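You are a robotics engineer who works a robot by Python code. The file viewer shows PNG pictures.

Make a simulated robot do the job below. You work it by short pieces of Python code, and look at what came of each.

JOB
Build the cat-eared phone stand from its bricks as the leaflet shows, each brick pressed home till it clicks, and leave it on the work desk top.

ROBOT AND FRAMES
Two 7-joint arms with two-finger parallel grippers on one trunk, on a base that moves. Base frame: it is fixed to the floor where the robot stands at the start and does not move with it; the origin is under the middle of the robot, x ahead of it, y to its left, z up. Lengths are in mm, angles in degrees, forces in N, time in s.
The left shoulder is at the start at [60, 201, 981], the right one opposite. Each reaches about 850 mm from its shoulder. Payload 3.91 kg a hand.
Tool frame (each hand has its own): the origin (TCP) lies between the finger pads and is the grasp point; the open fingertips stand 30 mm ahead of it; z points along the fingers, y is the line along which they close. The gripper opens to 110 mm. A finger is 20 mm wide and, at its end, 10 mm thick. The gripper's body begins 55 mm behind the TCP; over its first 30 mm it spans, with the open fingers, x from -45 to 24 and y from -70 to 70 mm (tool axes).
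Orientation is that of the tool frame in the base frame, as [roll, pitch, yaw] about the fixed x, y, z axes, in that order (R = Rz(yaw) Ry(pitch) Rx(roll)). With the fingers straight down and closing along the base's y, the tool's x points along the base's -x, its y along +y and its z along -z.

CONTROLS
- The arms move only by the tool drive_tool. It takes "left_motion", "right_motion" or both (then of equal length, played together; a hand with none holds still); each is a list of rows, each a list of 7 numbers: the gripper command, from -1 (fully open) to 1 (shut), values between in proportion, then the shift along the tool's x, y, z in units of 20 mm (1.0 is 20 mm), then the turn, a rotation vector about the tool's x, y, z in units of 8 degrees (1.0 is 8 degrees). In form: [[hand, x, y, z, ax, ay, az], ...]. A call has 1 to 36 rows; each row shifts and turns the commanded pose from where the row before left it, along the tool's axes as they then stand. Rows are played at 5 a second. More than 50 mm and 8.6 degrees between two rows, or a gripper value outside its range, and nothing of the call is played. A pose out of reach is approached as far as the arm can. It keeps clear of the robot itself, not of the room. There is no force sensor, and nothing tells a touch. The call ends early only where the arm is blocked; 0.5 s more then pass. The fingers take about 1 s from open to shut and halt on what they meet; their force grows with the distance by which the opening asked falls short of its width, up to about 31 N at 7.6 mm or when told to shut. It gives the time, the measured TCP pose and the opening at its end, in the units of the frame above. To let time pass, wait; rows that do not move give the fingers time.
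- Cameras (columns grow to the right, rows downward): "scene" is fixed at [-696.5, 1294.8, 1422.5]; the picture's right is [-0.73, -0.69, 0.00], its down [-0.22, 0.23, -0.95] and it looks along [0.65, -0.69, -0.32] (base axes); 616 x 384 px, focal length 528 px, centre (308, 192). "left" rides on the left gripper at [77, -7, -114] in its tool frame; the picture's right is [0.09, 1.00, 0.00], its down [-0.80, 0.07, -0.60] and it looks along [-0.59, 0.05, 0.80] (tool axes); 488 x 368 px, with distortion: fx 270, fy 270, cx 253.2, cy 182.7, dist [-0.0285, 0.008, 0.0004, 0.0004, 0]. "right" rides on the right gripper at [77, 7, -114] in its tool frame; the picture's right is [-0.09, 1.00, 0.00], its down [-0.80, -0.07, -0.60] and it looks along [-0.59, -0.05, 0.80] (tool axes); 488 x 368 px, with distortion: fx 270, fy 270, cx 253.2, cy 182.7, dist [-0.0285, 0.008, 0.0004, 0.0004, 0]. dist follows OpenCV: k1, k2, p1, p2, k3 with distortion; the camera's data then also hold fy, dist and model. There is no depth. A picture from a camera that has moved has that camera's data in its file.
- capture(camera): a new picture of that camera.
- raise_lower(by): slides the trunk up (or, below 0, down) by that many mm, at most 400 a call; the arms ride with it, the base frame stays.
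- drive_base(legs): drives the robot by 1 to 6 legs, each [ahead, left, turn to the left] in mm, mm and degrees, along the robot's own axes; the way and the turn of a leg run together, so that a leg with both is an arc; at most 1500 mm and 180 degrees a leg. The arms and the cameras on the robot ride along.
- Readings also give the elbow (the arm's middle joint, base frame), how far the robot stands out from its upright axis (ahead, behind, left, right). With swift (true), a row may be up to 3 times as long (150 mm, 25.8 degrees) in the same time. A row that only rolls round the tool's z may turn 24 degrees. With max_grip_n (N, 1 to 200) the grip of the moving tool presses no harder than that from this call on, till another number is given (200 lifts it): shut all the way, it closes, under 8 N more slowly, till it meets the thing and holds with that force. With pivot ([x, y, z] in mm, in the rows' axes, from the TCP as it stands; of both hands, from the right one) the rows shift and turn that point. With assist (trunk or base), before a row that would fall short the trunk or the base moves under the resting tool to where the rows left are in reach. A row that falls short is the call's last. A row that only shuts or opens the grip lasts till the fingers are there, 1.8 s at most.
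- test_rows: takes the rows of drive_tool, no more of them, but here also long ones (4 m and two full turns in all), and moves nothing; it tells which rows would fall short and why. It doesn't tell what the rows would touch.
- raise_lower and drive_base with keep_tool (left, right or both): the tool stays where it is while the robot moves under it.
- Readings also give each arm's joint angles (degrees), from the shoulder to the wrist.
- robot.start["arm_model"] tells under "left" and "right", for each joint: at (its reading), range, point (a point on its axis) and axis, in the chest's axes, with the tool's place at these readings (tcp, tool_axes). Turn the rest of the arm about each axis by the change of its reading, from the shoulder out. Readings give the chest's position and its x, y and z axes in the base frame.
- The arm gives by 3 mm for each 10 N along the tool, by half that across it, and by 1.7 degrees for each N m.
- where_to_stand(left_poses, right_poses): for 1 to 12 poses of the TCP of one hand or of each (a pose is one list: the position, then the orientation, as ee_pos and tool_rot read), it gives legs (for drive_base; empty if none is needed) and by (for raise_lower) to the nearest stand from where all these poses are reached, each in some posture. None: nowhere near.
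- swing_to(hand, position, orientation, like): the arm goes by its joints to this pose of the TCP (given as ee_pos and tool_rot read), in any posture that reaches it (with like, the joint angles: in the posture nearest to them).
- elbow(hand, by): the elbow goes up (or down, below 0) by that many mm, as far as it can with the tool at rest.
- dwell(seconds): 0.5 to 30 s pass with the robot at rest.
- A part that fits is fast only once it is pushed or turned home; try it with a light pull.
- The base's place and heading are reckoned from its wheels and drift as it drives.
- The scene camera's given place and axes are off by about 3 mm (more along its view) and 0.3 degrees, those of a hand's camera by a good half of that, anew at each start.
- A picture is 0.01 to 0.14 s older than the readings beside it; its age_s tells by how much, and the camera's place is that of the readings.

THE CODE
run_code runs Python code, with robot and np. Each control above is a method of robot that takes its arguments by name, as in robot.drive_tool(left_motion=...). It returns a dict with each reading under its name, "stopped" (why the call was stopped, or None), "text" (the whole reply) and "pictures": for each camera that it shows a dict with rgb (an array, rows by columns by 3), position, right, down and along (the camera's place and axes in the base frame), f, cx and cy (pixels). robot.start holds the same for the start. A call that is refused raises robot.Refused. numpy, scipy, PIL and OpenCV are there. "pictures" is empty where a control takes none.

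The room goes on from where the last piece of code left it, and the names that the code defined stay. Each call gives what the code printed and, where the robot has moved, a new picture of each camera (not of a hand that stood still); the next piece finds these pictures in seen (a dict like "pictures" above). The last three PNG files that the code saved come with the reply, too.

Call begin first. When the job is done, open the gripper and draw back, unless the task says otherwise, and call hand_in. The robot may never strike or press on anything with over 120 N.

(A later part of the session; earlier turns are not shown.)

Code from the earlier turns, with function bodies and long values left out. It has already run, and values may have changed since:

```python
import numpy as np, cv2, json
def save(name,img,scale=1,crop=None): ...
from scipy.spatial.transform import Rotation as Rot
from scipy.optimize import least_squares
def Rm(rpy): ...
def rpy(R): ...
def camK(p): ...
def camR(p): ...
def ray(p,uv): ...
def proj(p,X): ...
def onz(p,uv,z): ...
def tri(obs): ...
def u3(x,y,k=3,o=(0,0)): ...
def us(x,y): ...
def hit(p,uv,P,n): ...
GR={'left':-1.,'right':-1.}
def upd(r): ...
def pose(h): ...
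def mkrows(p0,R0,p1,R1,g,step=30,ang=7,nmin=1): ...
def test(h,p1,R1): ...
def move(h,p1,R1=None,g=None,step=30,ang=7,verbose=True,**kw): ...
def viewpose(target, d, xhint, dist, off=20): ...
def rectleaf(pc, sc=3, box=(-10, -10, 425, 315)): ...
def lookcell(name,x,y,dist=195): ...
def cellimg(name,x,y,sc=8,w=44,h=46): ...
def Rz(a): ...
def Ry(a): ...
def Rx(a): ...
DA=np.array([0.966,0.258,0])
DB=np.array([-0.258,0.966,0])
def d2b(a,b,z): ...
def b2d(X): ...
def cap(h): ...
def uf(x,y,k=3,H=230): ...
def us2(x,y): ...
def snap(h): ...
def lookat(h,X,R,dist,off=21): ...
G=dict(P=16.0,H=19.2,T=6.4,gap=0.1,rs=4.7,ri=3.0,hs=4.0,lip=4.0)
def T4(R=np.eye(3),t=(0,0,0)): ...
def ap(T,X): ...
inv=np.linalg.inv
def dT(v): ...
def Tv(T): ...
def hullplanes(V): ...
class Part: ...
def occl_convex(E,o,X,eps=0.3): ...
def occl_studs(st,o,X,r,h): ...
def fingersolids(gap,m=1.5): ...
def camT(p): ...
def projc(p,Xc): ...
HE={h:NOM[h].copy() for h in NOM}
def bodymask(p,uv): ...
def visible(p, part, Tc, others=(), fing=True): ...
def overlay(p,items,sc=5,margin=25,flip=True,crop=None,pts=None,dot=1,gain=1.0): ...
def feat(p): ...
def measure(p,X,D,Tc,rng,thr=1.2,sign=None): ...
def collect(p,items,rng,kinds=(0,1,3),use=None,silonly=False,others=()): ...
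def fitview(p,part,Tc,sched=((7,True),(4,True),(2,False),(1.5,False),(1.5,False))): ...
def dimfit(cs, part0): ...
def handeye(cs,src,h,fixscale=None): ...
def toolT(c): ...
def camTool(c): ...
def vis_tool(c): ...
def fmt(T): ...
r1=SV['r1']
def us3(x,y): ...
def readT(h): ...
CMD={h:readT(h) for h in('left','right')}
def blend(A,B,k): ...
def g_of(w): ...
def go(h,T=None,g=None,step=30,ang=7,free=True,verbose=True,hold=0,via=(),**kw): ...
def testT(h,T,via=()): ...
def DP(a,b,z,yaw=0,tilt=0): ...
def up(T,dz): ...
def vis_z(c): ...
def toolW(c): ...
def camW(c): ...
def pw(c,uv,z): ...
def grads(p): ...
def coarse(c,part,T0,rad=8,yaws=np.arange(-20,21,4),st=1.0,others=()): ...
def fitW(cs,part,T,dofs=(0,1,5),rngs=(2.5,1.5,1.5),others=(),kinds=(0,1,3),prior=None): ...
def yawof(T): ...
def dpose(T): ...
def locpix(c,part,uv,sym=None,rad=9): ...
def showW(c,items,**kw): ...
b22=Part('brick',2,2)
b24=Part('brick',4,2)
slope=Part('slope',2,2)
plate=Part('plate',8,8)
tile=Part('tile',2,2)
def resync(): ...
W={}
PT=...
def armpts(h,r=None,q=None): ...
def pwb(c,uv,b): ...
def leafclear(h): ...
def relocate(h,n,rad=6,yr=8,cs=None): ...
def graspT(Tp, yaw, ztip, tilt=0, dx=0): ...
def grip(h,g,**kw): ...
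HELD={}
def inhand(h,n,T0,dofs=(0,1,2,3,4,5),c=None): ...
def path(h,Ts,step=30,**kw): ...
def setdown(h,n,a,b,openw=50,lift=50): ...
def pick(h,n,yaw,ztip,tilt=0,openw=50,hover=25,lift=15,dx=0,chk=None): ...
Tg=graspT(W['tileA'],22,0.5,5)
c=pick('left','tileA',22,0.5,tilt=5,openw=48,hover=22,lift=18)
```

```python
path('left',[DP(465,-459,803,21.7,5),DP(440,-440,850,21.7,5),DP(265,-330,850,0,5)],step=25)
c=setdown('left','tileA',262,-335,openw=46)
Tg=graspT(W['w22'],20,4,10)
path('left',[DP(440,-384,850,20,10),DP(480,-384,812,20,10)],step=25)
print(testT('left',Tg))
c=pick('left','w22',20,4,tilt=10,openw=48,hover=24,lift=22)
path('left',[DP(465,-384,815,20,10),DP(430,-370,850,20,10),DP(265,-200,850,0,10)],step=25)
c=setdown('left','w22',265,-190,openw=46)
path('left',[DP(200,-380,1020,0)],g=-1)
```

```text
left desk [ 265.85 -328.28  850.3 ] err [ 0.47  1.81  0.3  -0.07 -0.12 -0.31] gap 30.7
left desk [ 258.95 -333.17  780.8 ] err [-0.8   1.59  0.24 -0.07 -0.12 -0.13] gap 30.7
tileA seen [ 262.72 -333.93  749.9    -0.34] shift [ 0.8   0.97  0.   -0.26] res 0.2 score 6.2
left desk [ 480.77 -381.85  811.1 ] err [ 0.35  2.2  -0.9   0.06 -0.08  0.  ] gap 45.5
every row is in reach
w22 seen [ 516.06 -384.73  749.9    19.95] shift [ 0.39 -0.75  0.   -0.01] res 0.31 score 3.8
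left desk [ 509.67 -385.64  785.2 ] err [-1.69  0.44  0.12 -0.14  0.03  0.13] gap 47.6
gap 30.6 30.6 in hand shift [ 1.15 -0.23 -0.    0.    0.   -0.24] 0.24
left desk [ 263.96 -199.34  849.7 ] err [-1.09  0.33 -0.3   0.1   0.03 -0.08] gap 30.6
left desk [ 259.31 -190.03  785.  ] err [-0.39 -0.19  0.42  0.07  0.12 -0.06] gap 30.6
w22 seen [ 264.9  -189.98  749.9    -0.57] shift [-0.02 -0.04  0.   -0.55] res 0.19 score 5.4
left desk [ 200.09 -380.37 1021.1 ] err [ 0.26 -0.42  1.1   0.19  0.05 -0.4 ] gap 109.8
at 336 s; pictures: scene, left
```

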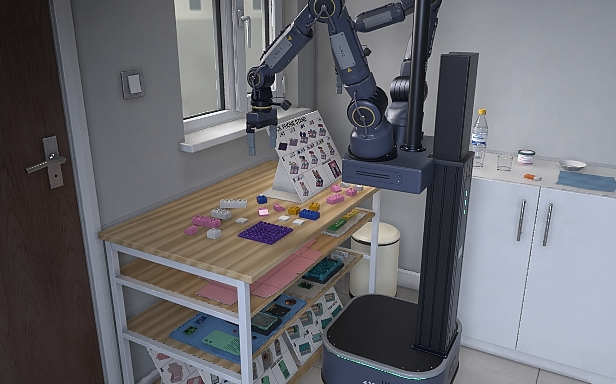

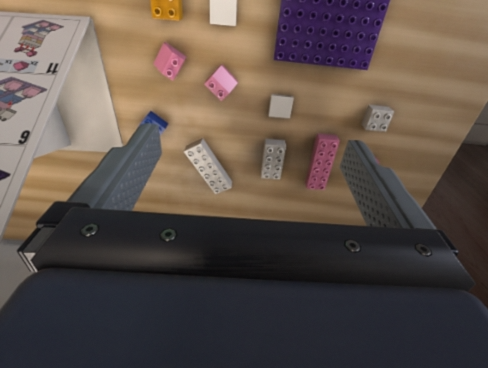

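```python
r=upd(robot.drive_base(legs=[[-105,0,0],[0,175,0]]));print(r['stopped'])
r=upd(robot.raise_lower(by=-100));print(r['stopped']);resync()
x,y,hd=r['robot x, y, heading'];print(b2d([x,y,0]),hd,b2d(pose('left')[0]),b2d(pose('right')[0]))
path('left',[DP(137,-290,900,0)])
old=W['plate'].copy()
c=relocate('left','plate',rad=12,yr=2)
# carry the odometry drift over to all staged parts
Dm=W['plate']@inv(old)
for n in W:
    if n!='plate': W[n]=Dm@W[n]
path('right',[DP(100,-850,900,0)])
cr=snap('right');save('a.png',cr['rgb'][:230][::-1,::-1].copy(),3)
```

```text
None
None
[-272.09 -537.1     0.  ] 15.6 [  93.21 -205.9   921.2 ] [  43.85 -727.04 1050.  ]
left desk [ 136.42 -288.23  899.7 ] err [-0.96  1.49 -0.3  -0.07 -0.12  0.4 ] gap 109.8
plate seen [ 137.64 -287.53  750.2    -0.26] shift [0.65 0.76 0.   0.39] res 0.17 score 5.8
right desk [ 100.29 -848.19  899.5 ] err [-0.1   1.6  -0.5   0.03 -0.1  -0.2 ] gap 109.6
at 344 s; pictures: scene, right, left, a.png
```

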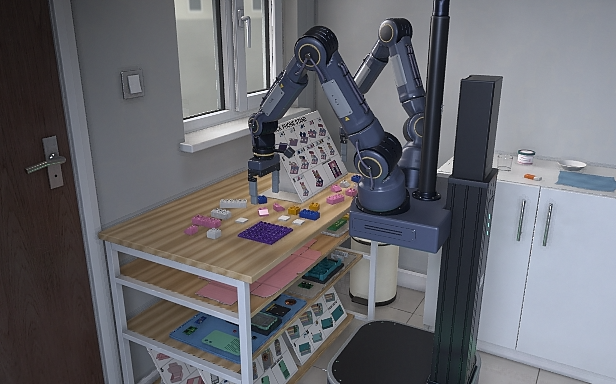

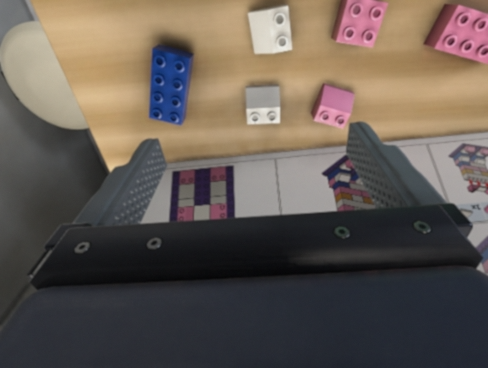

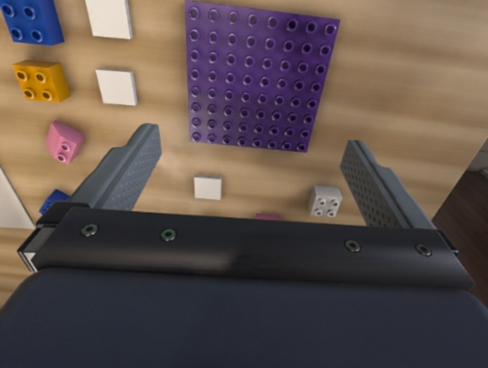

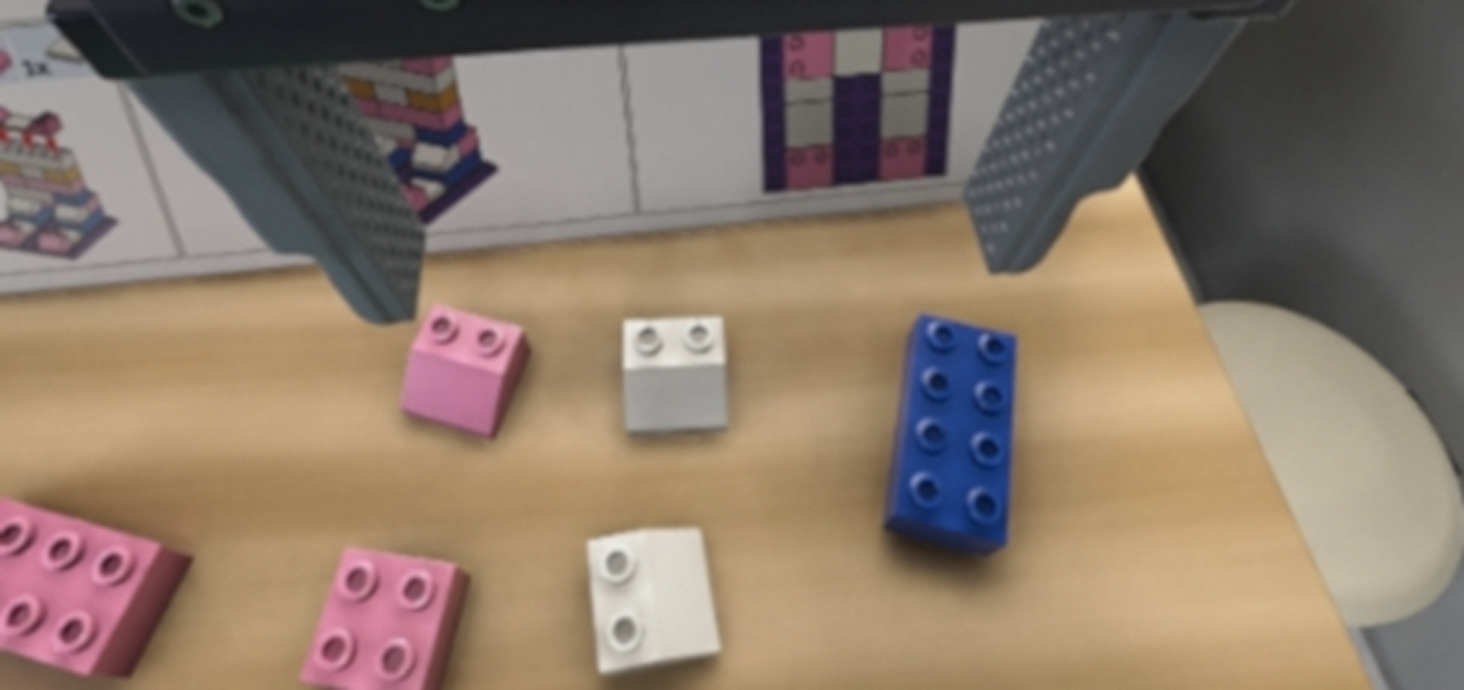

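```python
PT.update(blueA=b24,wsA=slope,wsB=slope,psD=slope,p22=b22,p24=b24)
for n,uv in dict(blueA=(960,415),wsA=(674,370),wsB=(650,598),psD=(462,365),p22=(376,620)).items():
    W[n],e=locpix(cr,PT[n],uf(*uv));print(n,dpose(W[n]),e)
W['p24'],e=locpix(r1 if False else cr,b24,uf(30,575),rad=14);print(dpose(W['p24']),e)
save('a.png',showW(cr,[(PT[n],W[n]) for n in('blueA','wsA','wsB','psD','p22','p24')],sc=4,margin=8))
def slot(cc,rc,lev,yaw=0): return T4(Rz(-90))@T4(Rz(yaw),[(cc-3.5)*16,(rc-3.5)*16,G['T']+lev*19.2])
SL=dict(tileB=slot(1.5,2.5,0),tileC=slot(5.5,2.5,0),blueB=slot(1.5,5.5,0,90),blueA=slot(5.5,5.5,0,90),
 psA=slot(1.5,0.5,0),psB=slot(5.5,0.5,0),p26=slot(3.5,6.5,1),wsA=slot(1.5,4.5,1),wsB=slot(5.5,4.5,1),
 w24=slot(2.5,5.5,2),b22=slot(5.5,5.5,2),p22=slot(1.5,5.5,3),p24=slot(4.5,5.5,3),
 orangeA=slot(1.5,5.5,4),w22=slot(3.5,5.5,4),orangeB=slot(5.5,5.5,4),w26=slot(3.5,5.5,5),
 psC=slot(1.5,5.5,6,90),tileA=slot(3.5,5.5,6),psD=slot(5.5,5.5,6,-90))
BUILT=[]
def asm_items(): return [(plate,np.eye(4))]+[(PT[n],SL[n]) for n in BUILT]
def fitAsm(c,TA,occ=(),rngs=(3,2,1.5,1.5),rotw=4.,items=None):
    # returns assembly pose in camera frame; prior from readings
    items=items or asm_items();T0=inv(camW(c))@TA;v=np.zeros(6)
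    for rng in rngs:
        Tc=T0@dT(v);o=collect(c,[(q,Tc@S_) for q,S_ in items],rng,others=occ)
        X=np.vstack([ap(items[k][1],items[k][0].X[idx]) for k,idx,m,n,w in o]);m=np.vstack([x[2] for x in o]);n=np.vstack([x[3] for x in o]);w=np.concatenate([x[4] for x in o])
        f=lambda v:np.r_[((projc(c,ap(T0@dT(v),X))-m)*n).sum(1)*w,v[:2]*0.02,v[2]*0.2,v[3:5]*rotw,v[5]*0.05]
        v=least_squares(f,v,loss='soft_l1',f_scale=0.3).x
    res=np.abs(((projc(c,ap(T0@dT(v),X))-m)*n).sum(1))[w>0.3]
    return T0@dT(v),v,float(np.median(res)),int((w>0.3).sum())
def fingersolids(gap,m=0.6):
    out=[]
    for sg in(-1,1):
        g=gap/2+1.2
        V=[(x*(10+m),sg*y,z) for x in(-1,1) for y,z in[(g-m,30+m),(g+10+m,30+m),(g+18+m,8),(g+24+m,-60),(g-m,-60)]]
        out.append(hullplanes(np.array(V,float)))
    return out
path('left',[DP(90,-412,850,0)],g=g_of(50))
c=pick('left','tileB',0,1.6,openw=46,hover=22,lift=25)
save('b.png',showW(c,[(tile,toolW(c)@HELD['left'])],sc=8,margin=25))
```

```text
blueA [  92.79 -924.7   749.9   -20.5 ] 0.20028433290295472
wsA [ 117.61 -840.52  749.9   -92.82] 0.14943824189792743
wsB [  55.28 -830.17  749.9     4.99] 0.22023624521484836
psD [ 125.12 -772.48  749.9  -110.68] 0.13323529742874723
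p22 [  54.75 -758.42  749.9   -12.73] 0.1533389689510139
[  73.21 -659.91  749.9    71.59] 0.20056921877165762
left desk [  91.9  -409.95  850.6 ] err [ 1.36  2.37  0.6  -0.1  -0.03  0.2 ] gap 49.9
tileB seen [  90.36 -415.71  749.9     0.24] shift [-1.19 -1.37  0.   -0.03] res 0.15 score 6.6
left desk [  89.91 -414.69  780.6 ] err [-0.7   0.87 -0.8  -0.05  0.19 -0.14] gap 45.8
gap 30.9 30.9 in hand shift [-0.38 -0.18  0.    0.   -0.    0.32] 0.26
at 352 s; pictures: scene, left, a.png, b.png
```

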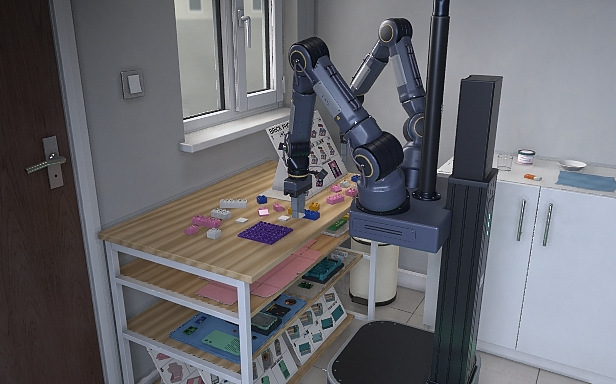

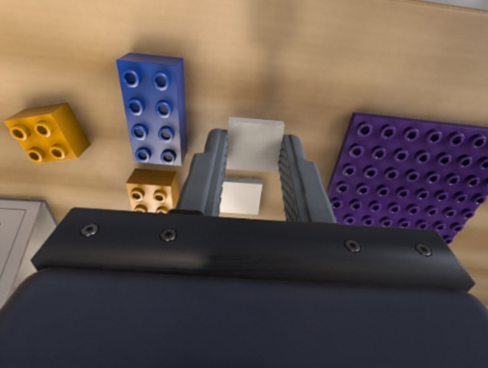

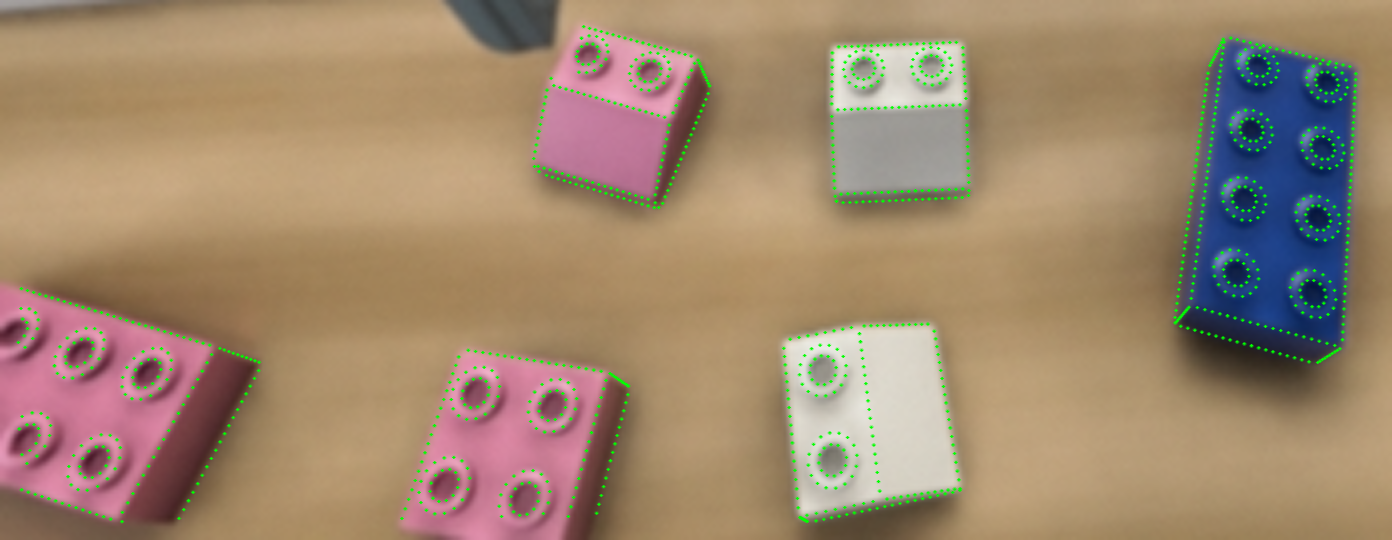

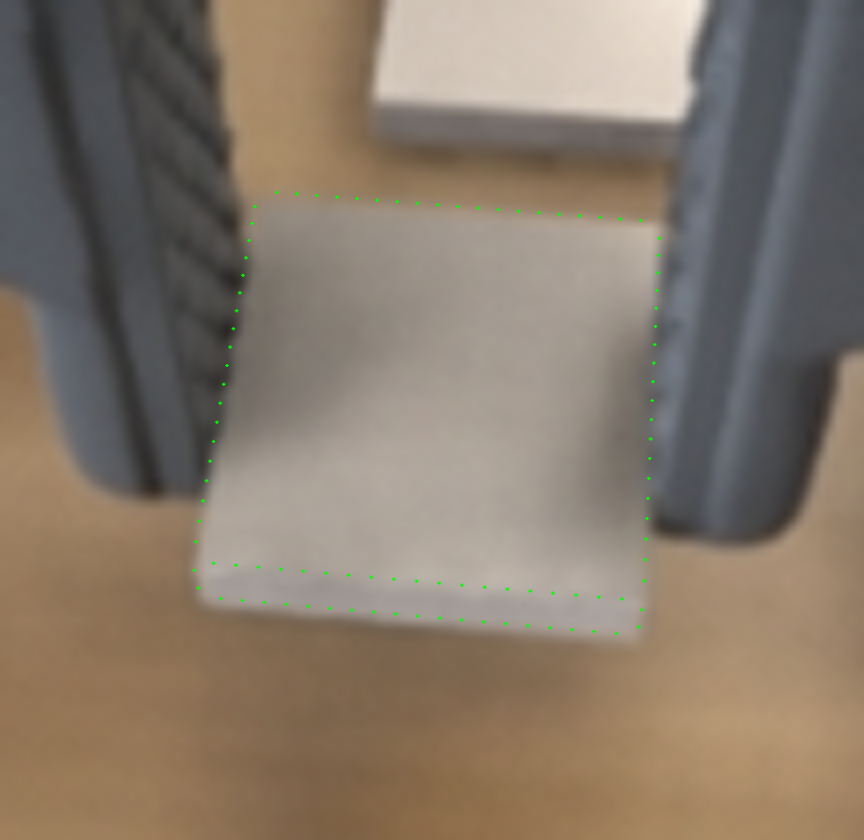

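```python
G['T']=6.4;tile=Part('tile',2,2)
for n in('tileA','tileB','tileC'):PT[n]=tile
top=W['plate'][2,3]+6.0
G['T']=5.4;plate=Part('plate',8,8);PT['plate']=plate;W['plate'][2,3]=top-5.4
for n in SL: SL[n][2,3]-=0.6
def symsteps(n):
    q=PT[n];return [0] if q.kind=='slope' else [0,90,180,270] if q.nx==q.ny else [0,180]
def setslot(n,toolyaw):
    # choose the symmetric version of the slot that gives a tool yaw closest to the wanted one
    best=None
    for a in symsteps(n):
        S_=SL[n]@T4(Rz(a));Tt=W['plate']@S_@inv(HELD['left']);y=np.degrees(np.arctan2(-Tt[1,0],-Tt[0,0]))-15
        d=abs((y-toolyaw+180)%360-180)
        if best is None or d<best[0]:best=(d,S_)
    SL[n]=best[1];return best[0]
def toolfor(n,dz): return up(W['plate']@SL[n]@inv(HELD['left']),dz)
LAST={}
def rel(n,h='left',dofs=(0,1,5),verbose=True,update=True):
    c=snap(h)
    Th,e,_=inhand(h,n,HELD[h],dofs=dofs,c=c)
    Hc=inv(HE[h])@Th
    Ac,v,ea,na=fitAsm(c,W['plate'],occ=[(PT[n],Hc)])
    E=inv(Ac@SL[n])@Hc    # held part in slot frame
    Sw=(W['plate']@SL[n])[:3,:3];d=Sw@E[:3,3];dd=np.array([d@DA,d@DB,d[2]]);rv=Sw@Tv(E)[3:]
    LAST.update(c=c,Hc=Hc,Ac=Ac,E=E,d=d,rv=rv,Th=Th,v=v)
    if verbose: print(f'  off a,b,z {dd} rot {np.array([rv@DA,rv@DB,rv[2]])} | slip {Tv(inv(HELD[h])@Th)[[0,1,2,5]]} res {e:.2f} | asm {v[[0,1,2,5]]} res {ea:.2f} n {na} | cmdz-z {CMD[h][2,3]-toolW(c)[2,3]:.1f}')
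    if update: HELD[h]=Th
    return d,rv
def showlast(n,**kw):
    return overlay(LAST['c'],[(PT[n],LAST['Hc'])]+[(q,LAST['Ac']@S_) for q,S_ in asm_items()],**kw)
print(setslot('tileB',0))
path('left',[up(CMD['left'],15),toolfor('tileB',35),toolfor('tileB',10)],step=15)
rel('tileB');save('a.png',showlast('tileB',sc=5,margin=6))
```

```text
0.2554992822792599
left desk [ 121.08 -255.36  797.  ] err [-0.68 -0.06 -0.7   0.03 -0.1   0.16] gap 30.9
  off a,b,z [-1.3   1.81  9.34] rot [0.17 0.07 0.84] | slip [-0.68 -0.3   0.    0.5 ] res 0.21 | asm [ 0.05 -1.28  0.01 -0.23] res 0.24 n 728 | cmdz-z 0.6
at 356 s; pictures: scene, left, a.png
```

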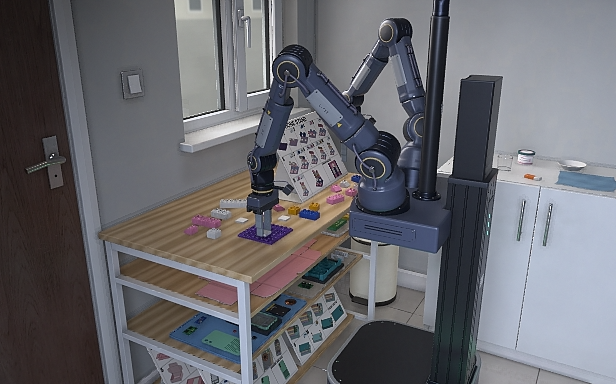

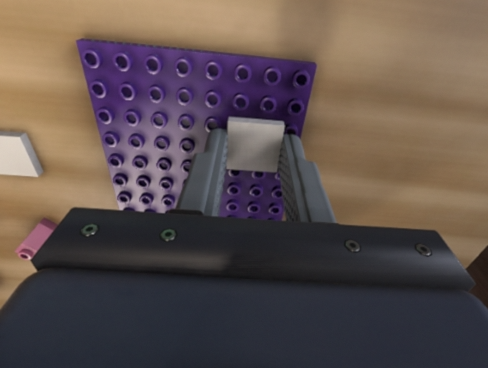

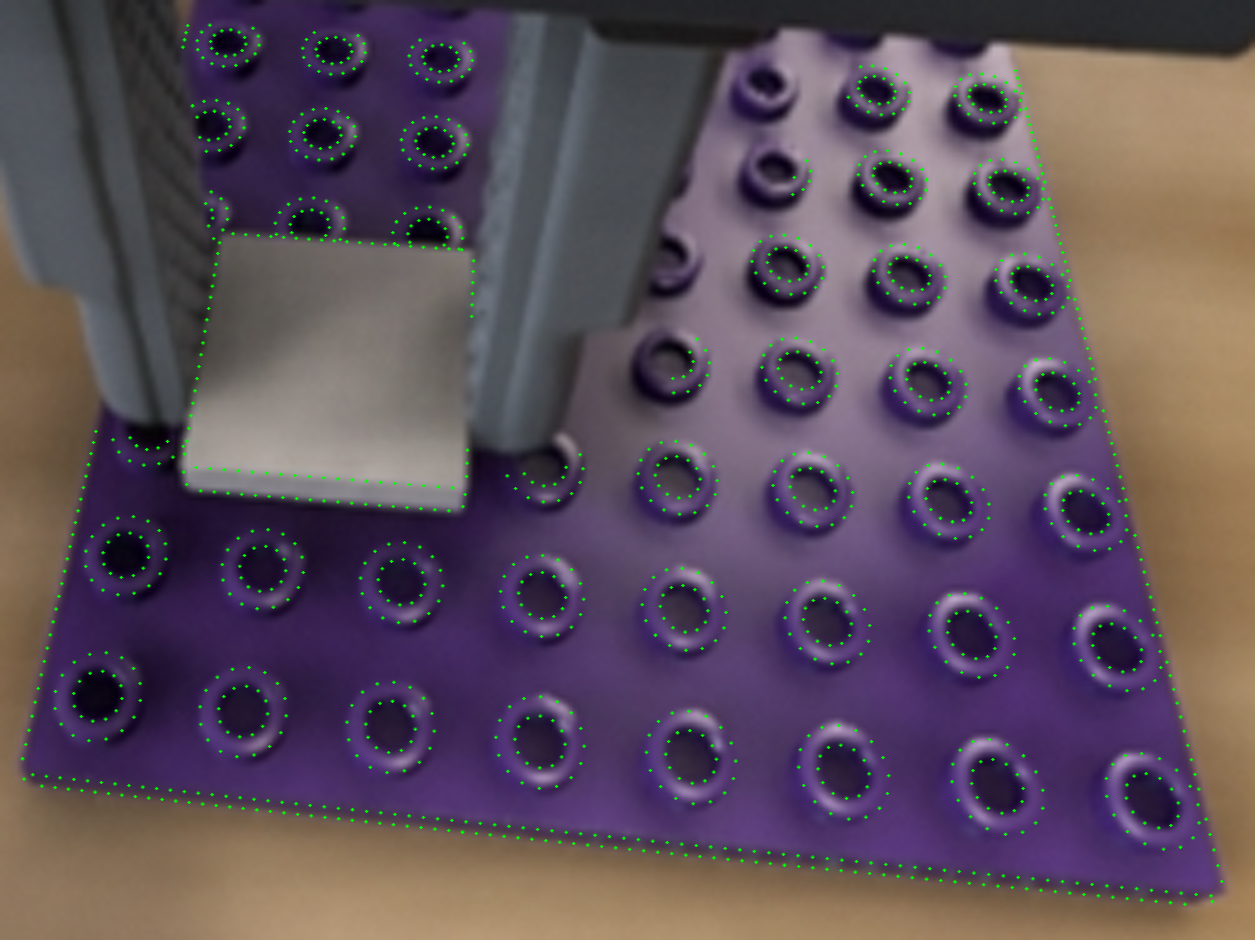

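```python
def nudge(d,rv=(0,0,0),h='left',step=3,hold=0):
    T=CMD[h].copy();ctr=(T@HELD[h])[:3,3];Rr=Rot.from_rotvec(np.radians(rv)).as_matrix()
    T=T4(Rr@T[:3,:3],ctr+Rr@(T[:3,3]-ctr)+np.array(d,float))
    return go(h,T,step=step,free='hold',verbose=False,hold=hold)
def servo(n,z=7.0,tol=0.35,it=6,fresh=False):
    d,rv=rel(n) if fresh else (LAST['d'],LAST['rv'])
    for i in range(it):
        if np.hypot(d[0],d[1])<tol and abs(rv[2])<0.35 and abs(d[2]-z)<1.0: return True
        k=1.0 if i==0 else 0.8
        nudge([-k*d[0],-k*d[1],(z-d[2]) if abs(d[2]-z)>0.6 else 0],[0,0,-k*rv[2]],hold=1)
        d,rv=rel(n)
    return False
print(servo('tileB'))
for i in range(5):
    nudge([0,0,-1.2]);d,rv=rel('tileB',update=False)
save('a.png',showlast('tileB',sc=5,margin=6))
```

```text
off a,b,z [ 0.29 -0.43  7.07] rot [0.13 0.17 0.08] | slip [ 0.    0.01  0.   -0.04] res 0.21 | asm [ 0.71 -1.07  0.6  -0.1 ] res 0.27 n 710 | cmdz-z -0.1
  off a,b,z [-0.17 -0.27  7.61] rot [0.17 0.14 0.06] | slip [-0.02 -0.01  0.    0.01] res 0.20 | asm [-0.16 -0.28  0.39 -0.13] res 0.26 n 708 | cmdz-z -0.4
True
  off a,b,z [-0.44 -0.34  6.57] rot [0.15 0.19 0.07] | slip [0.01 0.01 0.   0.01] res 0.22 | asm [ 0.88  0.35 -0.77 -0.08] res 0.28 n 697 | cmdz-z 0.6
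  off a,b,z [ 0.22 -0.27  5.27] rot [0.15 0.21 0.11] | slip [ 0.02  0.01 -0.    0.04] res 0.22 | asm [-0.27 -0.98 -0.51 -0.13] res 0.28 n 692 | cmdz-z 0.5
  off a,b,z [-0.47 -0.05  4.05] rot [0.14 0.22 0.11] | slip [0.02 0.01 0.   0.03] res 0.22 | asm [ 1.06 -0.94  0.6  -0.12] res 0.25 n 669 | cmdz-z -0.6
  off a,b,z [-0.42 -0.13  4.  ] rot [0.18 0.2  0.09] | slip [ 0.02  0.02  0.   -0.  ] res 0.24 | asm [ 1.07 -0.88  0.62 -0.12] res 0.27 n 670 | cmdz-z -1.8
  off a,b,z [-0.41 -0.14  4.  ] rot [0.24 0.15 0.11] | slip [0.01 0.01 0.   0.03] res 0.23 | asm [ 1.06 -0.86  0.64 -0.11] res 0.26 n 665 | cmdz-z -3.0
at 359 s; pictures: scene, left, a.png
```

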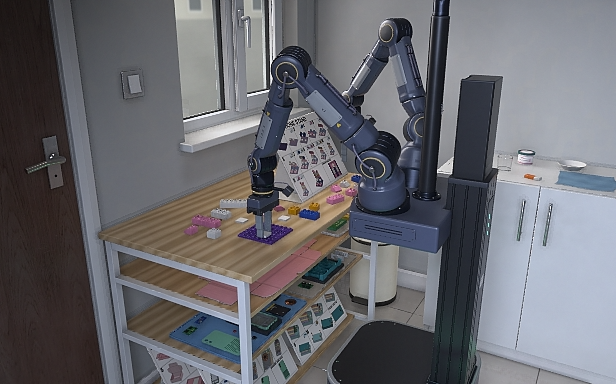

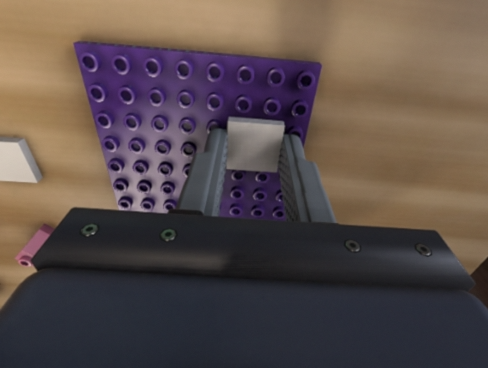

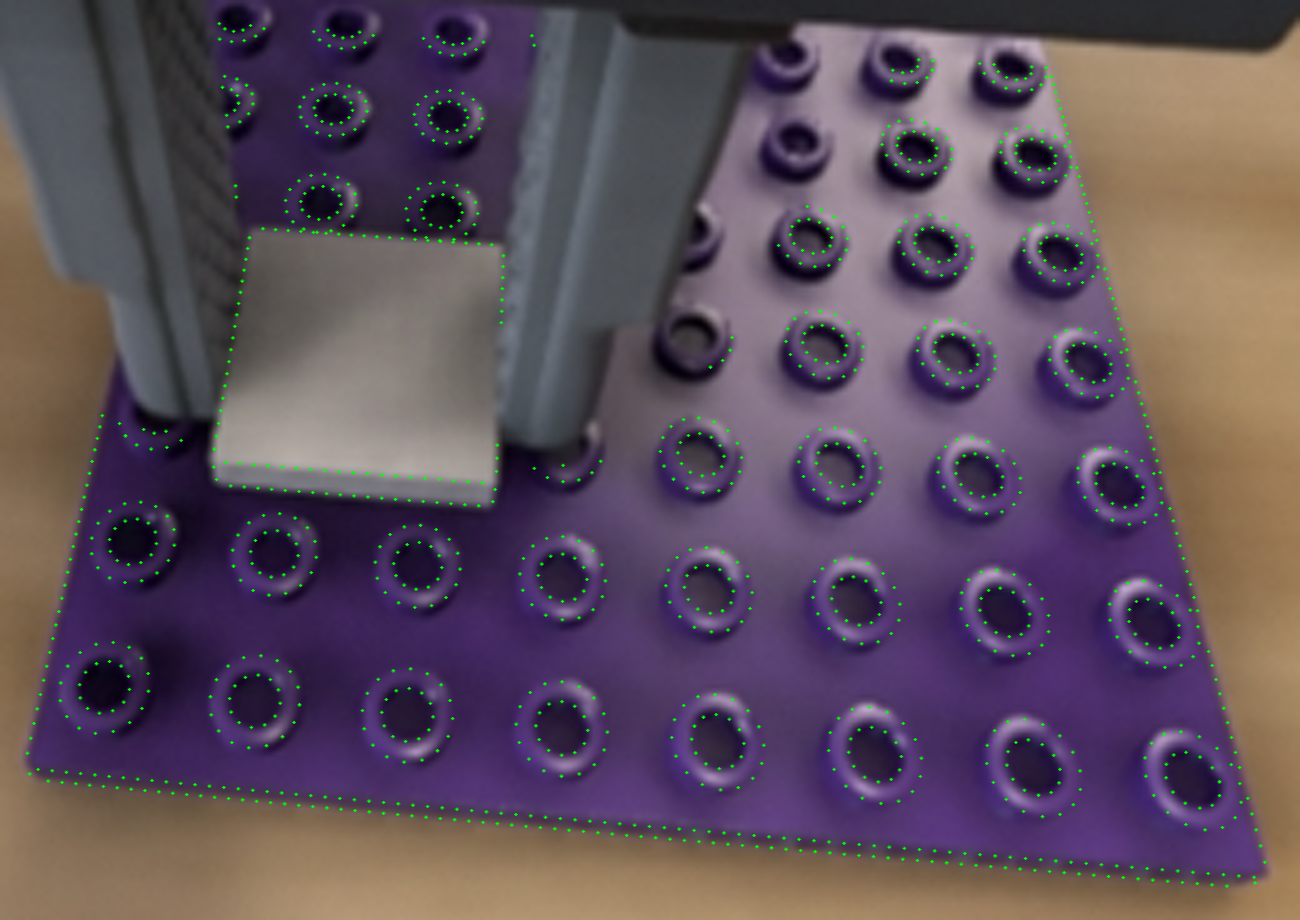

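```python
def tcpvis():
    return (W['plate']@inv(LAST['Ac'])@inv(HE['left']))[2,3]
print(tcpvis(),LAST['Th'][2,3])
for i in range(3):
    nudge([0,0,-1.2],hold=1);d,rv=rel('tileB',update=False);print(tcpvis())
```

```text
791.7027967533894 31.499999999999886
  off a,b,z [-0.44 -0.15  3.98] rot [0.24 0.01 0.14] | slip [ 0.01  0.01 -0.    0.02] res 0.24 | asm [ 0.63 -0.57  0.21 -0.18] res 0.25 n 667 | cmdz-z -3.8
791.676683989761
  off a,b,z [-0.4  -0.14  4.  ] rot [0.24 0.12 0.14] | slip [ 0.02  0.01 -0.    0.05] res 0.23 | asm [ 0.63 -0.58  0.29 -0.16] res 0.27 n 668 | cmdz-z -5.1
791.6994799257383
  off a,b,z [ 0.39 -0.14  2.66] rot [0.13 0.19 0.  ] | slip [ 0.03  0.01  0.   -0.05] res 0.29 | asm [-0.01 -0.29 -0.21 -0.14] res 0.26 n 674 | cmdz-z -4.5
790.3612652376021
at 361 s; pictures: scene
```

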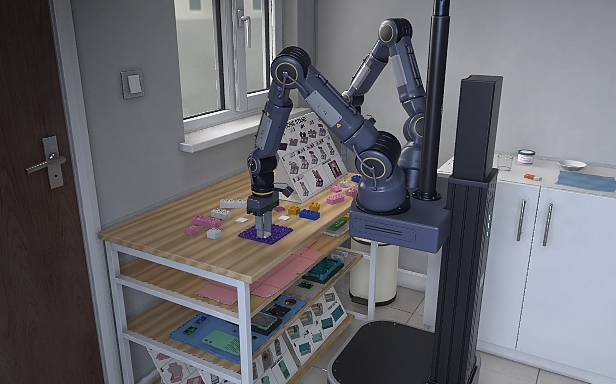

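```python
nudge([0,0,4.0]);grip('left',g_of(42));nudge([0,0,22],step=8)
def partstate(n,c=None,T0=None,dofs=(0,1,2,5),h='left',verbose=True):
    c=c or snap(h);Cw=camW(c)
    S0=SL[n] if T0 is None else T0
    items=[(plate,np.eye(4))]+[(PT[m],SL[m]) for m in BUILT if m!=n]
    Ac,v,ea,na=fitAsm(c,W['plate'],occ=[(PT[n],inv(Cw)@W['plate']@S0)],items=items)
    A=Cw@Ac
    T,e=fitW([c],PT[n],A@S0,dofs=dofs,rngs=(3,2,1.5,1.5),others=[(q,A@S_) for q,S_ in items])
    E=inv(A@SL[n])@T
    LAST.update(c=c,Ac=Ac,Hc=inv(Cw)@T)
    if verbose:print(n,'in slot',Tv(E),'res',round(e,2),'asm',v,round(ea,2))
    return E
E=partstate('tileB',T0=up(SL['tileB'],3))
save('a.png',showlast('tileB',sc=6,margin=6))
grip('left',1)
```

```text
tileB in slot [-0.63 -0.07  5.2  -0.    0.    0.01] res 0.12 asm [-0.27 -0.47  0.21 -0.09 -0.2  -0.26] 0.25
at 365 s; pictures: scene, left, a.png
```

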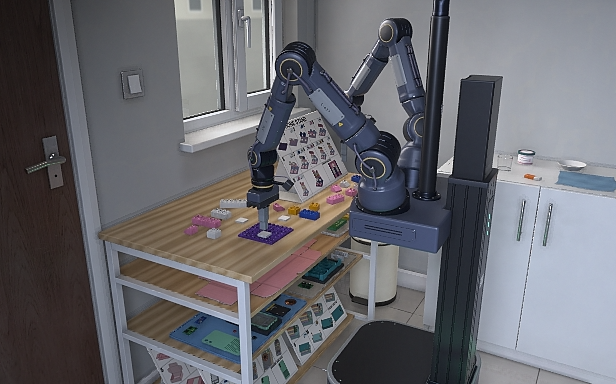

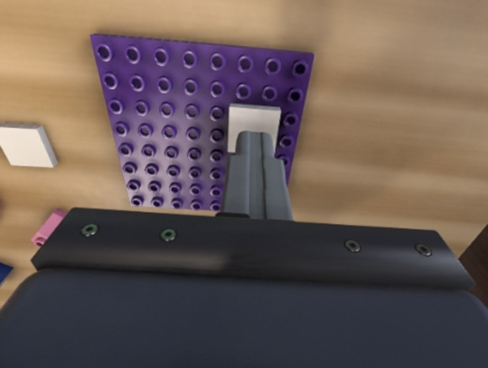

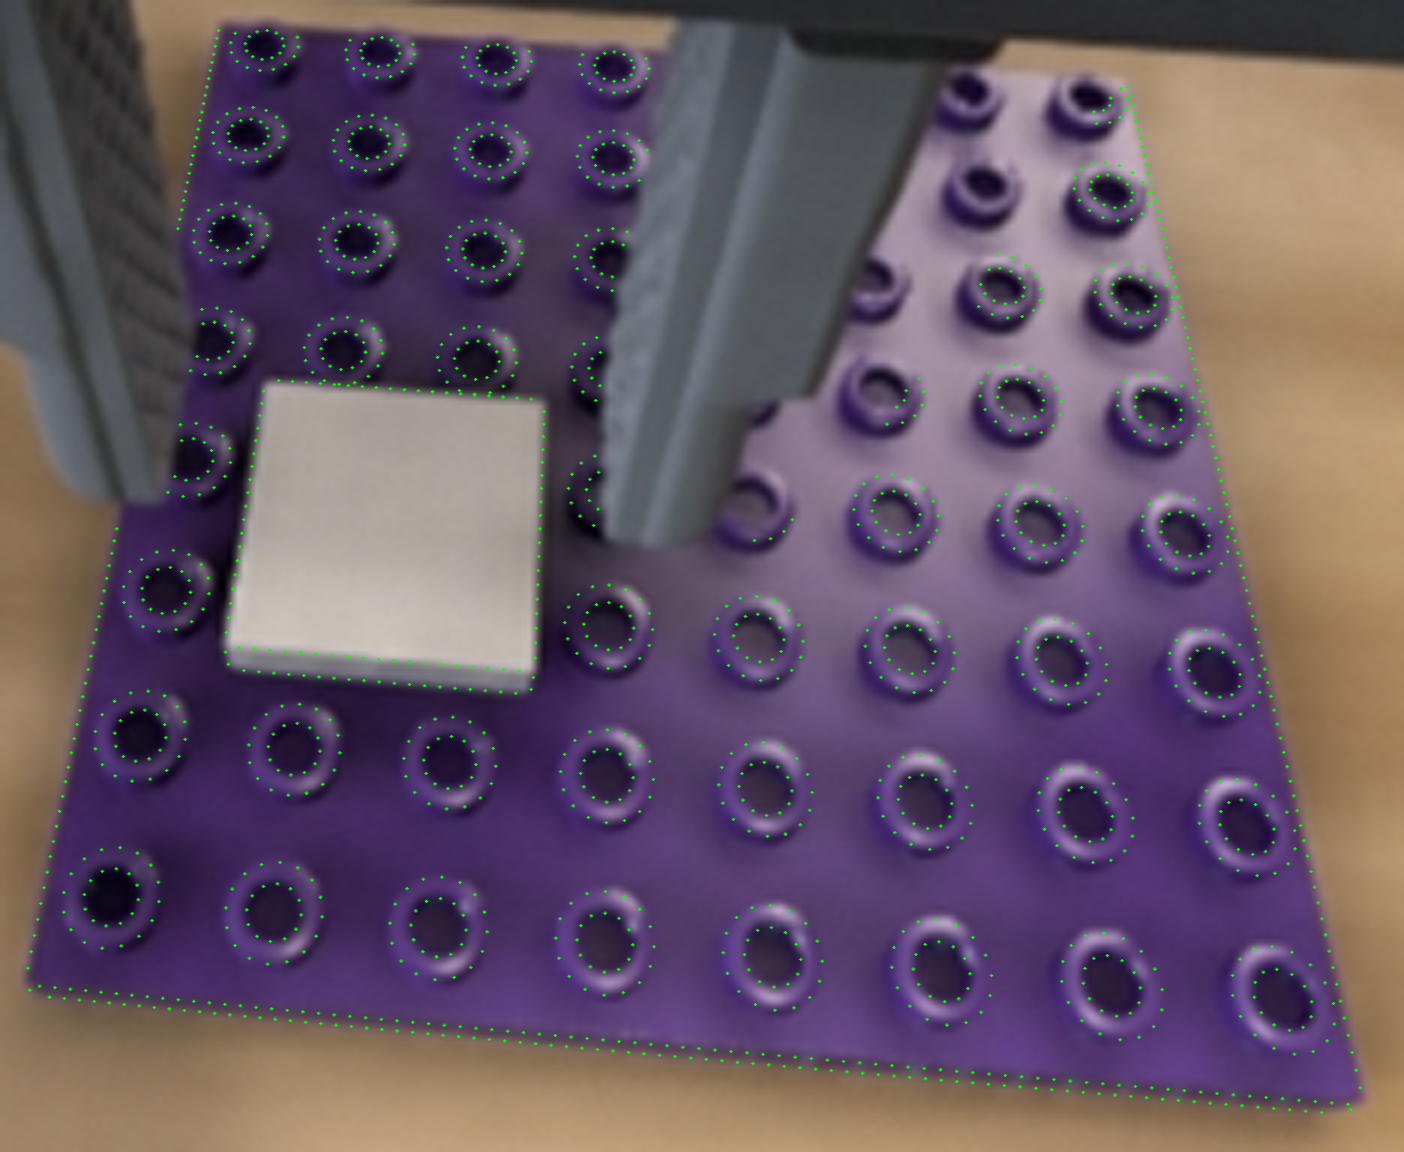

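```python
def handvis(n=None,h='left',zextra=0):
    c=snap(h);Cw=camW(c)
    occ=[(PT[n],inv(Cw)@W['plate']@up(SL[n],zextra))] if n and n not in BUILT else []
    Ac,v,ea,na=fitAsm(c,W['plate'],occ=occ)
    LAST.update(c=c,Ac=Ac)
    return inv(Ac)@inv(HE[h]),c    # tool in assembly frame
def presspose(n,dz,off=(0,0),R=None):
    S_=W['plate']@SL[n];q=PT[n];top=q.h+(G['hs'] if len(q.studs) else 0)
    R=CMD['left'][:3,:3] if R is None else R
    return T4(R,ap(S_,[off[0],off[1],top+29.9+dz]))
def press(n,depths,off=(0,0),R=None,start=7,verbose=True):
    h='left';q=PT[n];top=SL[n][2,3]+q.h+(G['hs'] if len(q.studs) else 0)
    go(h,presspose(n,start,off,R),step=8,free='hold',verbose=False)
    Tt,c=handvis(n,zextra=2);want=ap(SL[n],[off[0],off[1],0]);err=W['plate'][:3,:3]@(Tt[:3,3]-[want[0],want[1],top+29.9+start])
    base=CMD[h].copy();base[:3,3]-=err;base[2,3]-=start;out=[]
    for dz in depths:
        go(h,up(base,dz),step=2.5,free='hold',verbose=False,hold=1)
        Tt,c=handvis(n,zextra=1);z=Tt[2,3]-top-29.9;out.append((dz,z))
        if verbose:print(f'  cmd {dz:.1f} tip above seated top {z:.2f} force~{max(0,(z-dz))/0.3:.0f} N lat',(Tt[:3,3]-want)[:2],'read',round(c['tp'][2]-W['plate'][2,3]-top-29.9,1))
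    go(h,up(base,start),step=5,free='hold',verbose=False)
    return out
o=press('tileB',[4,2,0,-2,-4,-6,-8,-10])
```

```text
cmd 4.0 tip above seated top 4.27 force~1 N lat [-0.4  -0.34] read 4.1
  cmd 2.0 tip above seated top 2.94 force~3 N lat [ 0.52 -0.41] read 3.3
  cmd 0.0 tip above seated top 2.84 force~9 N lat [ 0.47 -0.4 ] read 3.2
  cmd -2.0 tip above seated top 1.23 force~11 N lat [ 0.47 -0.43] read 1.1
  cmd -4.0 tip above seated top -0.00 force~13 N lat [ 0.48 -0.45] read -0.5
  cmd -6.0 tip above seated top -0.05 force~20 N lat [ 0.42 -0.46] read -0.6
LARGE ERR [-0.72  0.6   6.12  0.45 -0.17  0.22] time: 370.0
left_ee_pos: [435.7, 295.6, 791.8]
left_tool_rot: [179.6, 0.3, -165.9]
left_finger_gap: 0.0
left_joint angles: [6.6, 38.7, -8.9, 116.0, -35.9, 24.8, 17.9]
left_elbow: [306.8, 301.8, 1280.3]
right_ee_pos: [568.1, -281.2, 898.7]
right_tool_rot: [180.0, 0.1, -165.2]
right_finger_gap: 109.6
right_joint angles: [-25.7, 24.7, -50.4, 118.1, 0.3, 38.1, -20.2]
right_elbow: [373.8, -265.8, 1347.
Traceback (most recent call last):
  File "code53", line 23, in <module>
    o=press('tileB',[4,2,0,-2,-4,-6,-8,-10])
  File "code53", line 18, in press
    go(h,up(base,dz),step=2.5,free='hold',verbose=False,hold=1)
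    ~~^^^^^^^^^^^^^^^^^^^^^^^^^^^^^^^^^^^^^^^^^^^^^^^^^^^^^^^^^
  File "code22", line 20, in go
    print('LARGE ERR',e,r['text'][:400]);CMD[h]=M;raise RuntimeError('short')
                                                  ^^^^^^^^^^^^^^^^^^^^^^^^^^^
RuntimeError: short
at 370 s; pictures: scene, left
```

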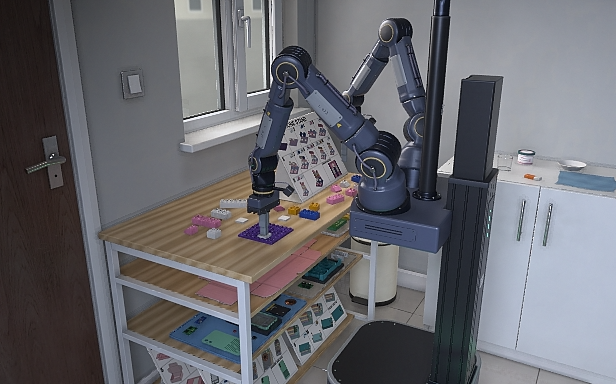

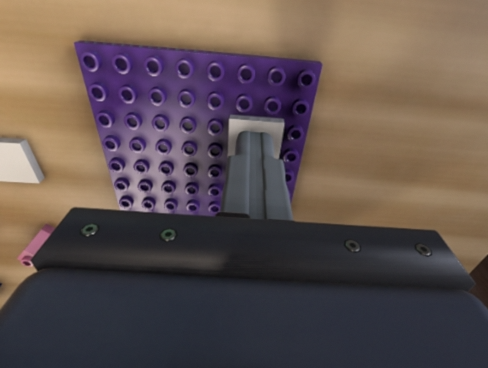

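```python
CMD['left'][:3,3]-=np.array([-0.72,0.6,6.12]);CMD['left'][:3,:3]=Rot.from_rotvec(np.radians([-0.45,0.17,-0.22])).as_matrix()@CMD['left'][:3,:3]
def go(h,T=None,g=None,step=30,ang=7,free=True,verbose=True,hold=0,via=(),**kw):
    if T is None:T=CMD[h]
    if g is not None:GR[h]=g
    rows=[];A=CMD[h]
    for B in list(via)+[T]:
        rows+=mkrows(A[:3,3],A[:3,:3],B[:3,3],B[:3,:3],GR[h],step,ang);A=B
    rows+=[[GR[h],0,0,0,0,0,0]]*hold
    while rows:
        r=upd(robot.drive_tool(**{h+'_motion':rows[:36]},**kw));rows=rows[36:]
        if r['stopped']: break
    M=readT(h);e=np.r_[M[:3,3]-T[:3,3],np.degrees(Rot.from_matrix(M[:3,:3]@T[:3,:3].T).as_rotvec())]
    if r['stopped']:
        print('STOPPED',r['stopped'],'at',M[:3,3],'err',e);CMD[h]=M;raise RuntimeError('stopped')
    CMD[h]=T.copy()
    if free!='push' and np.abs(e[:3]).max()>5:
        print('LARGE ERR',e,r['text'][:300]);raise RuntimeError('short')
    if free is True: CMD[h]=blend(T,M,0.25)
    if verbose: print(h,'desk',b2d(M[:3,3]),'err',e,'gap',r[h+'_finger_gap'])
    return r
def nudge(d,rv=(0,0,0),h='left',step=3,hold=0):
    T=CMD[h].copy();ctr=(T@HELD[h])[:3,3];Rr=Rot.from_rotvec(np.radians(rv)).as_matrix()
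    T=T4(Rr@T[:3,:3],ctr+Rr@(T[:3,3]-ctr)+np.array(d,float))
    return go(h,T,step=step,free='push',verbose=False,hold=hold)
def press(n,depths,off=(0,0),R=None,start=7,verbose=True):
    h='left';q=PT[n];top=SL[n][2,3]+q.h+(G['hs'] if len(q.studs) else 0)
    go(h,presspose(n,start,off,R),step=8,free='hold',verbose=False)
    Tt,c=handvis(n,zextra=2);want=ap(SL[n],[off[0],off[1],0]);err=W['plate'][:3,:3]@(Tt[:3,3]-[want[0],want[1],top+29.9+start])
    base=CMD[h].copy();base[:3,3]-=err;base[2,3]-=start;out=[]
    for dz in depths:
        go(h,up(base,dz),step=2.5,free='push',verbose=False,hold=1)
        Tt,c=handvis(n,zextra=1);z=Tt[2,3]-top-29.9;out.append((dz,z))
        if verbose:print(f'  cmd {dz:.1f} tip above seated top {z:.2f} force~{max(0,(z-dz))/0.3:.0f} N lat',(Tt[:3,3]-want)[:2],'read',round(c['tp'][2]-W['plate'][2,3]-top-29.9,1))
    go(h,up(base,start),step=5,free='hold',verbose=False)
    return out
go('left',up(CMD['left'],18),step=4)
go('left',up(CMD['left'],20),g=g_of(70),hold=2)
E=partstate('tileB',dofs=(0,1,5));BUILT.append('tileB')
save('a.png',showlast('tileB',sc=6,margin=6))
```

```text
left desk [ 121.27 -258.52  803.2 ] err [-0.12 -0.4  -0.48  0.23 -0.12  0.22] gap 0.0
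left desk [ 120.96 -256.98  822.1 ] err [-0.79  1.1  -1.46  0.15  0.01  0.06] gap 70.3
tileB in slot [ 0.41  0.08  0.   -0.    0.   -0.02] res 0.32 asm [ 0.32 -1.52 -0.16 -0.22 -0.18 -0.29] 0.21
at 372 s; pictures: scene, left, a.png
```

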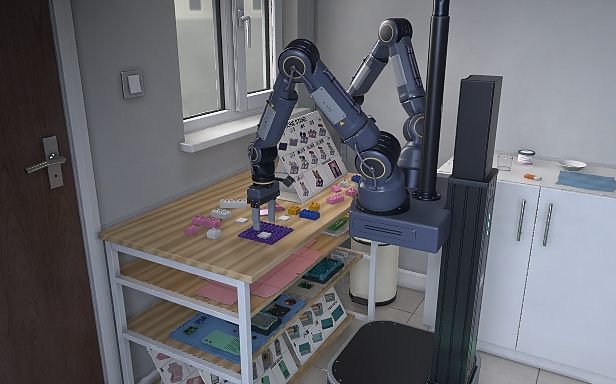

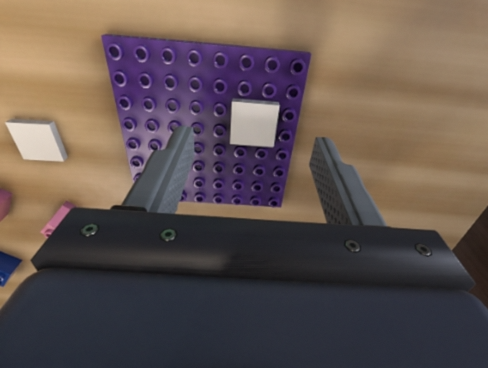

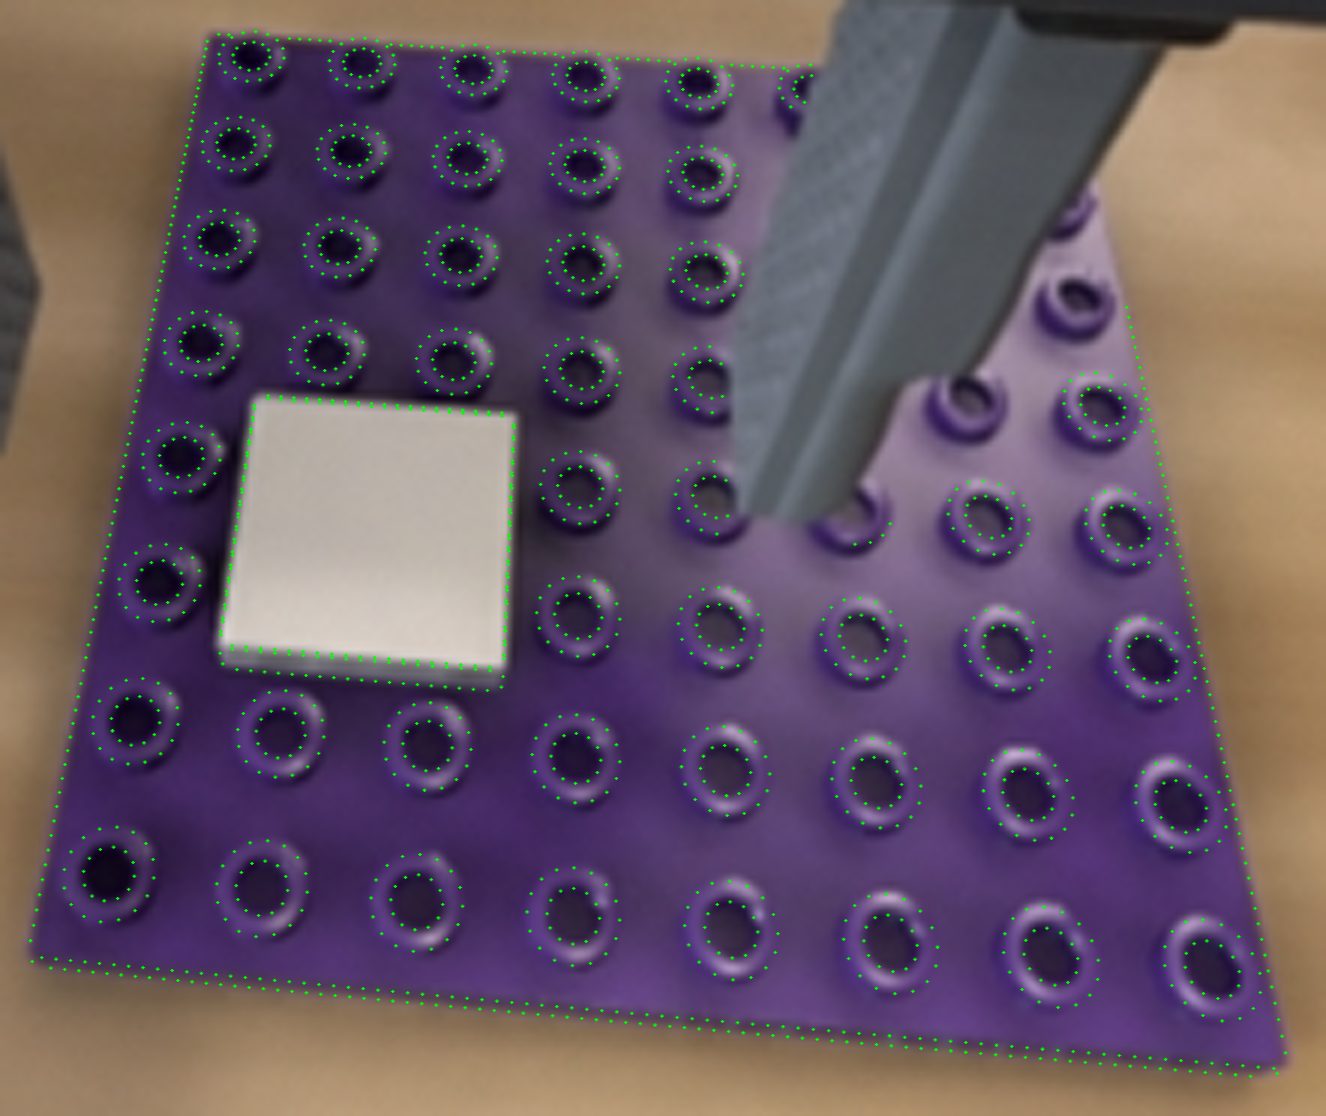

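```python
def updplate(k=0.5):
    c=LAST['c'];A=camW(c)@LAST['Ac'];P=W['plate']
    t=P[:3,3].copy();t[:2]+=k*(A[:2,3]-t[:2]);W['plate']=T4(Rz(yawof(P)+k*(yawof(A)-yawof(P))),t)
updplate()
grip('left',1)
o=press('tileB',[1,-4,-8,-12])
def pick(h,n,yaw,ztip,tilt=0,openw=48,hover=25,lift=25,dx=0):
    Tg=graspT(W[n],yaw,ztip,tilt,dx)
    go(h,up(Tg,hover),g=g_of(openw),step=15,verbose=False)
    c=relocate(h,n);Tg=graspT(W[n],yaw,ztip,tilt,dx)
    go(h,up(Tg,max(8,min(hover,PT[n].h+8-ztip))),step=10,verbose=False);go(h,Tg,step=4,free='hold',verbose=False,hold=1)
    gap=grip(h,1);c=snap(h);Tw=blend(toolW(c),CMD[h],0.3);c['Tw']=Tw
    T,e=fitW([c],PT[n],W[n],rngs=(3,2,1.5));HELD[h]=inv(Tw)@T
    go(h,up(Tg,lift),step=6,free='hold',verbose=False)
    Th,e2,c=inhand(h,n,HELD[h],dofs=(0,1,5));print('gap',gap,'held at',HELD[h][:3,3],'shift after lift',Tv(inv(HELD[h])@Th)[[0,1,5]],round(e,2),round(e2,2));HELD[h]=Th
    return c
go('left',up(CMD['left'],30),step=10,verbose=False)
path('left',[DP(150,-418,835,0)],g=g_of(48))
c=pick('left','tileC',0,2.2,openw=46,hover=22)
setslot('tileC',0)
path('left',[up(CMD['left'],12),toolfor('tileC',32),toolfor('tileC',9)],step=15)
print(servo('tileC',z=6.5,fresh=True))
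```

```text
cmd 1.0 tip above seated top 1.46 force~2 N lat [ 0.87 -0.34] read 1.9
  cmd -4.0 tip above seated top -0.13 force~13 N lat [ 0.72 -0.77] read -0.7
  cmd -8.0 tip above seated top -0.28 force~26 N lat [ 0.78 -0.79] read -0.9
  cmd -12.0 tip above seated top -0.34 force~39 N lat [ 0.74 -0.88] read -1.0
left desk [ 149.15 -417.26  836.1 ] err [-0.94  0.39  1.1   0.26  0.17 -0.4 ] gap 47.8
tileC seen [ 150.03 -420.27  749.9     0.67] shift [ 0.08 -1.67  0.   -0.05] res 0.12 score 6.2
gap 30.6 held at [ 0.75 -0.24 31.6 ] shift after lift [ 0.02 -0.04 -0.38] 0.17 0.16
left desk [ 122.13 -318.87  795.6 ] err [-0.57  0.94 -1.2  -0.09  0.19  0.26] gap 30.6
  off a,b,z [1.32 1.29 8.08] rot [-0.05  0.11  0.69] | slip [-0.02 -0.03  0.    0.29] res 0.18 | asm [-1.11 -0.53 -0.21 -0.13] res 0.25 n 722 | cmdz-z 0.8
  off a,b,z [-0.12 -0.16  6.56] rot [-0.04  0.22 -0.3 ] | slip [ 0. -0.  0. -0.] res 0.16 | asm [ 0.12 -0.51  0.39 -0.26] res 0.27 n 719 | cmdz-z 0.2
True
at 390 s; pictures: scene, left
```

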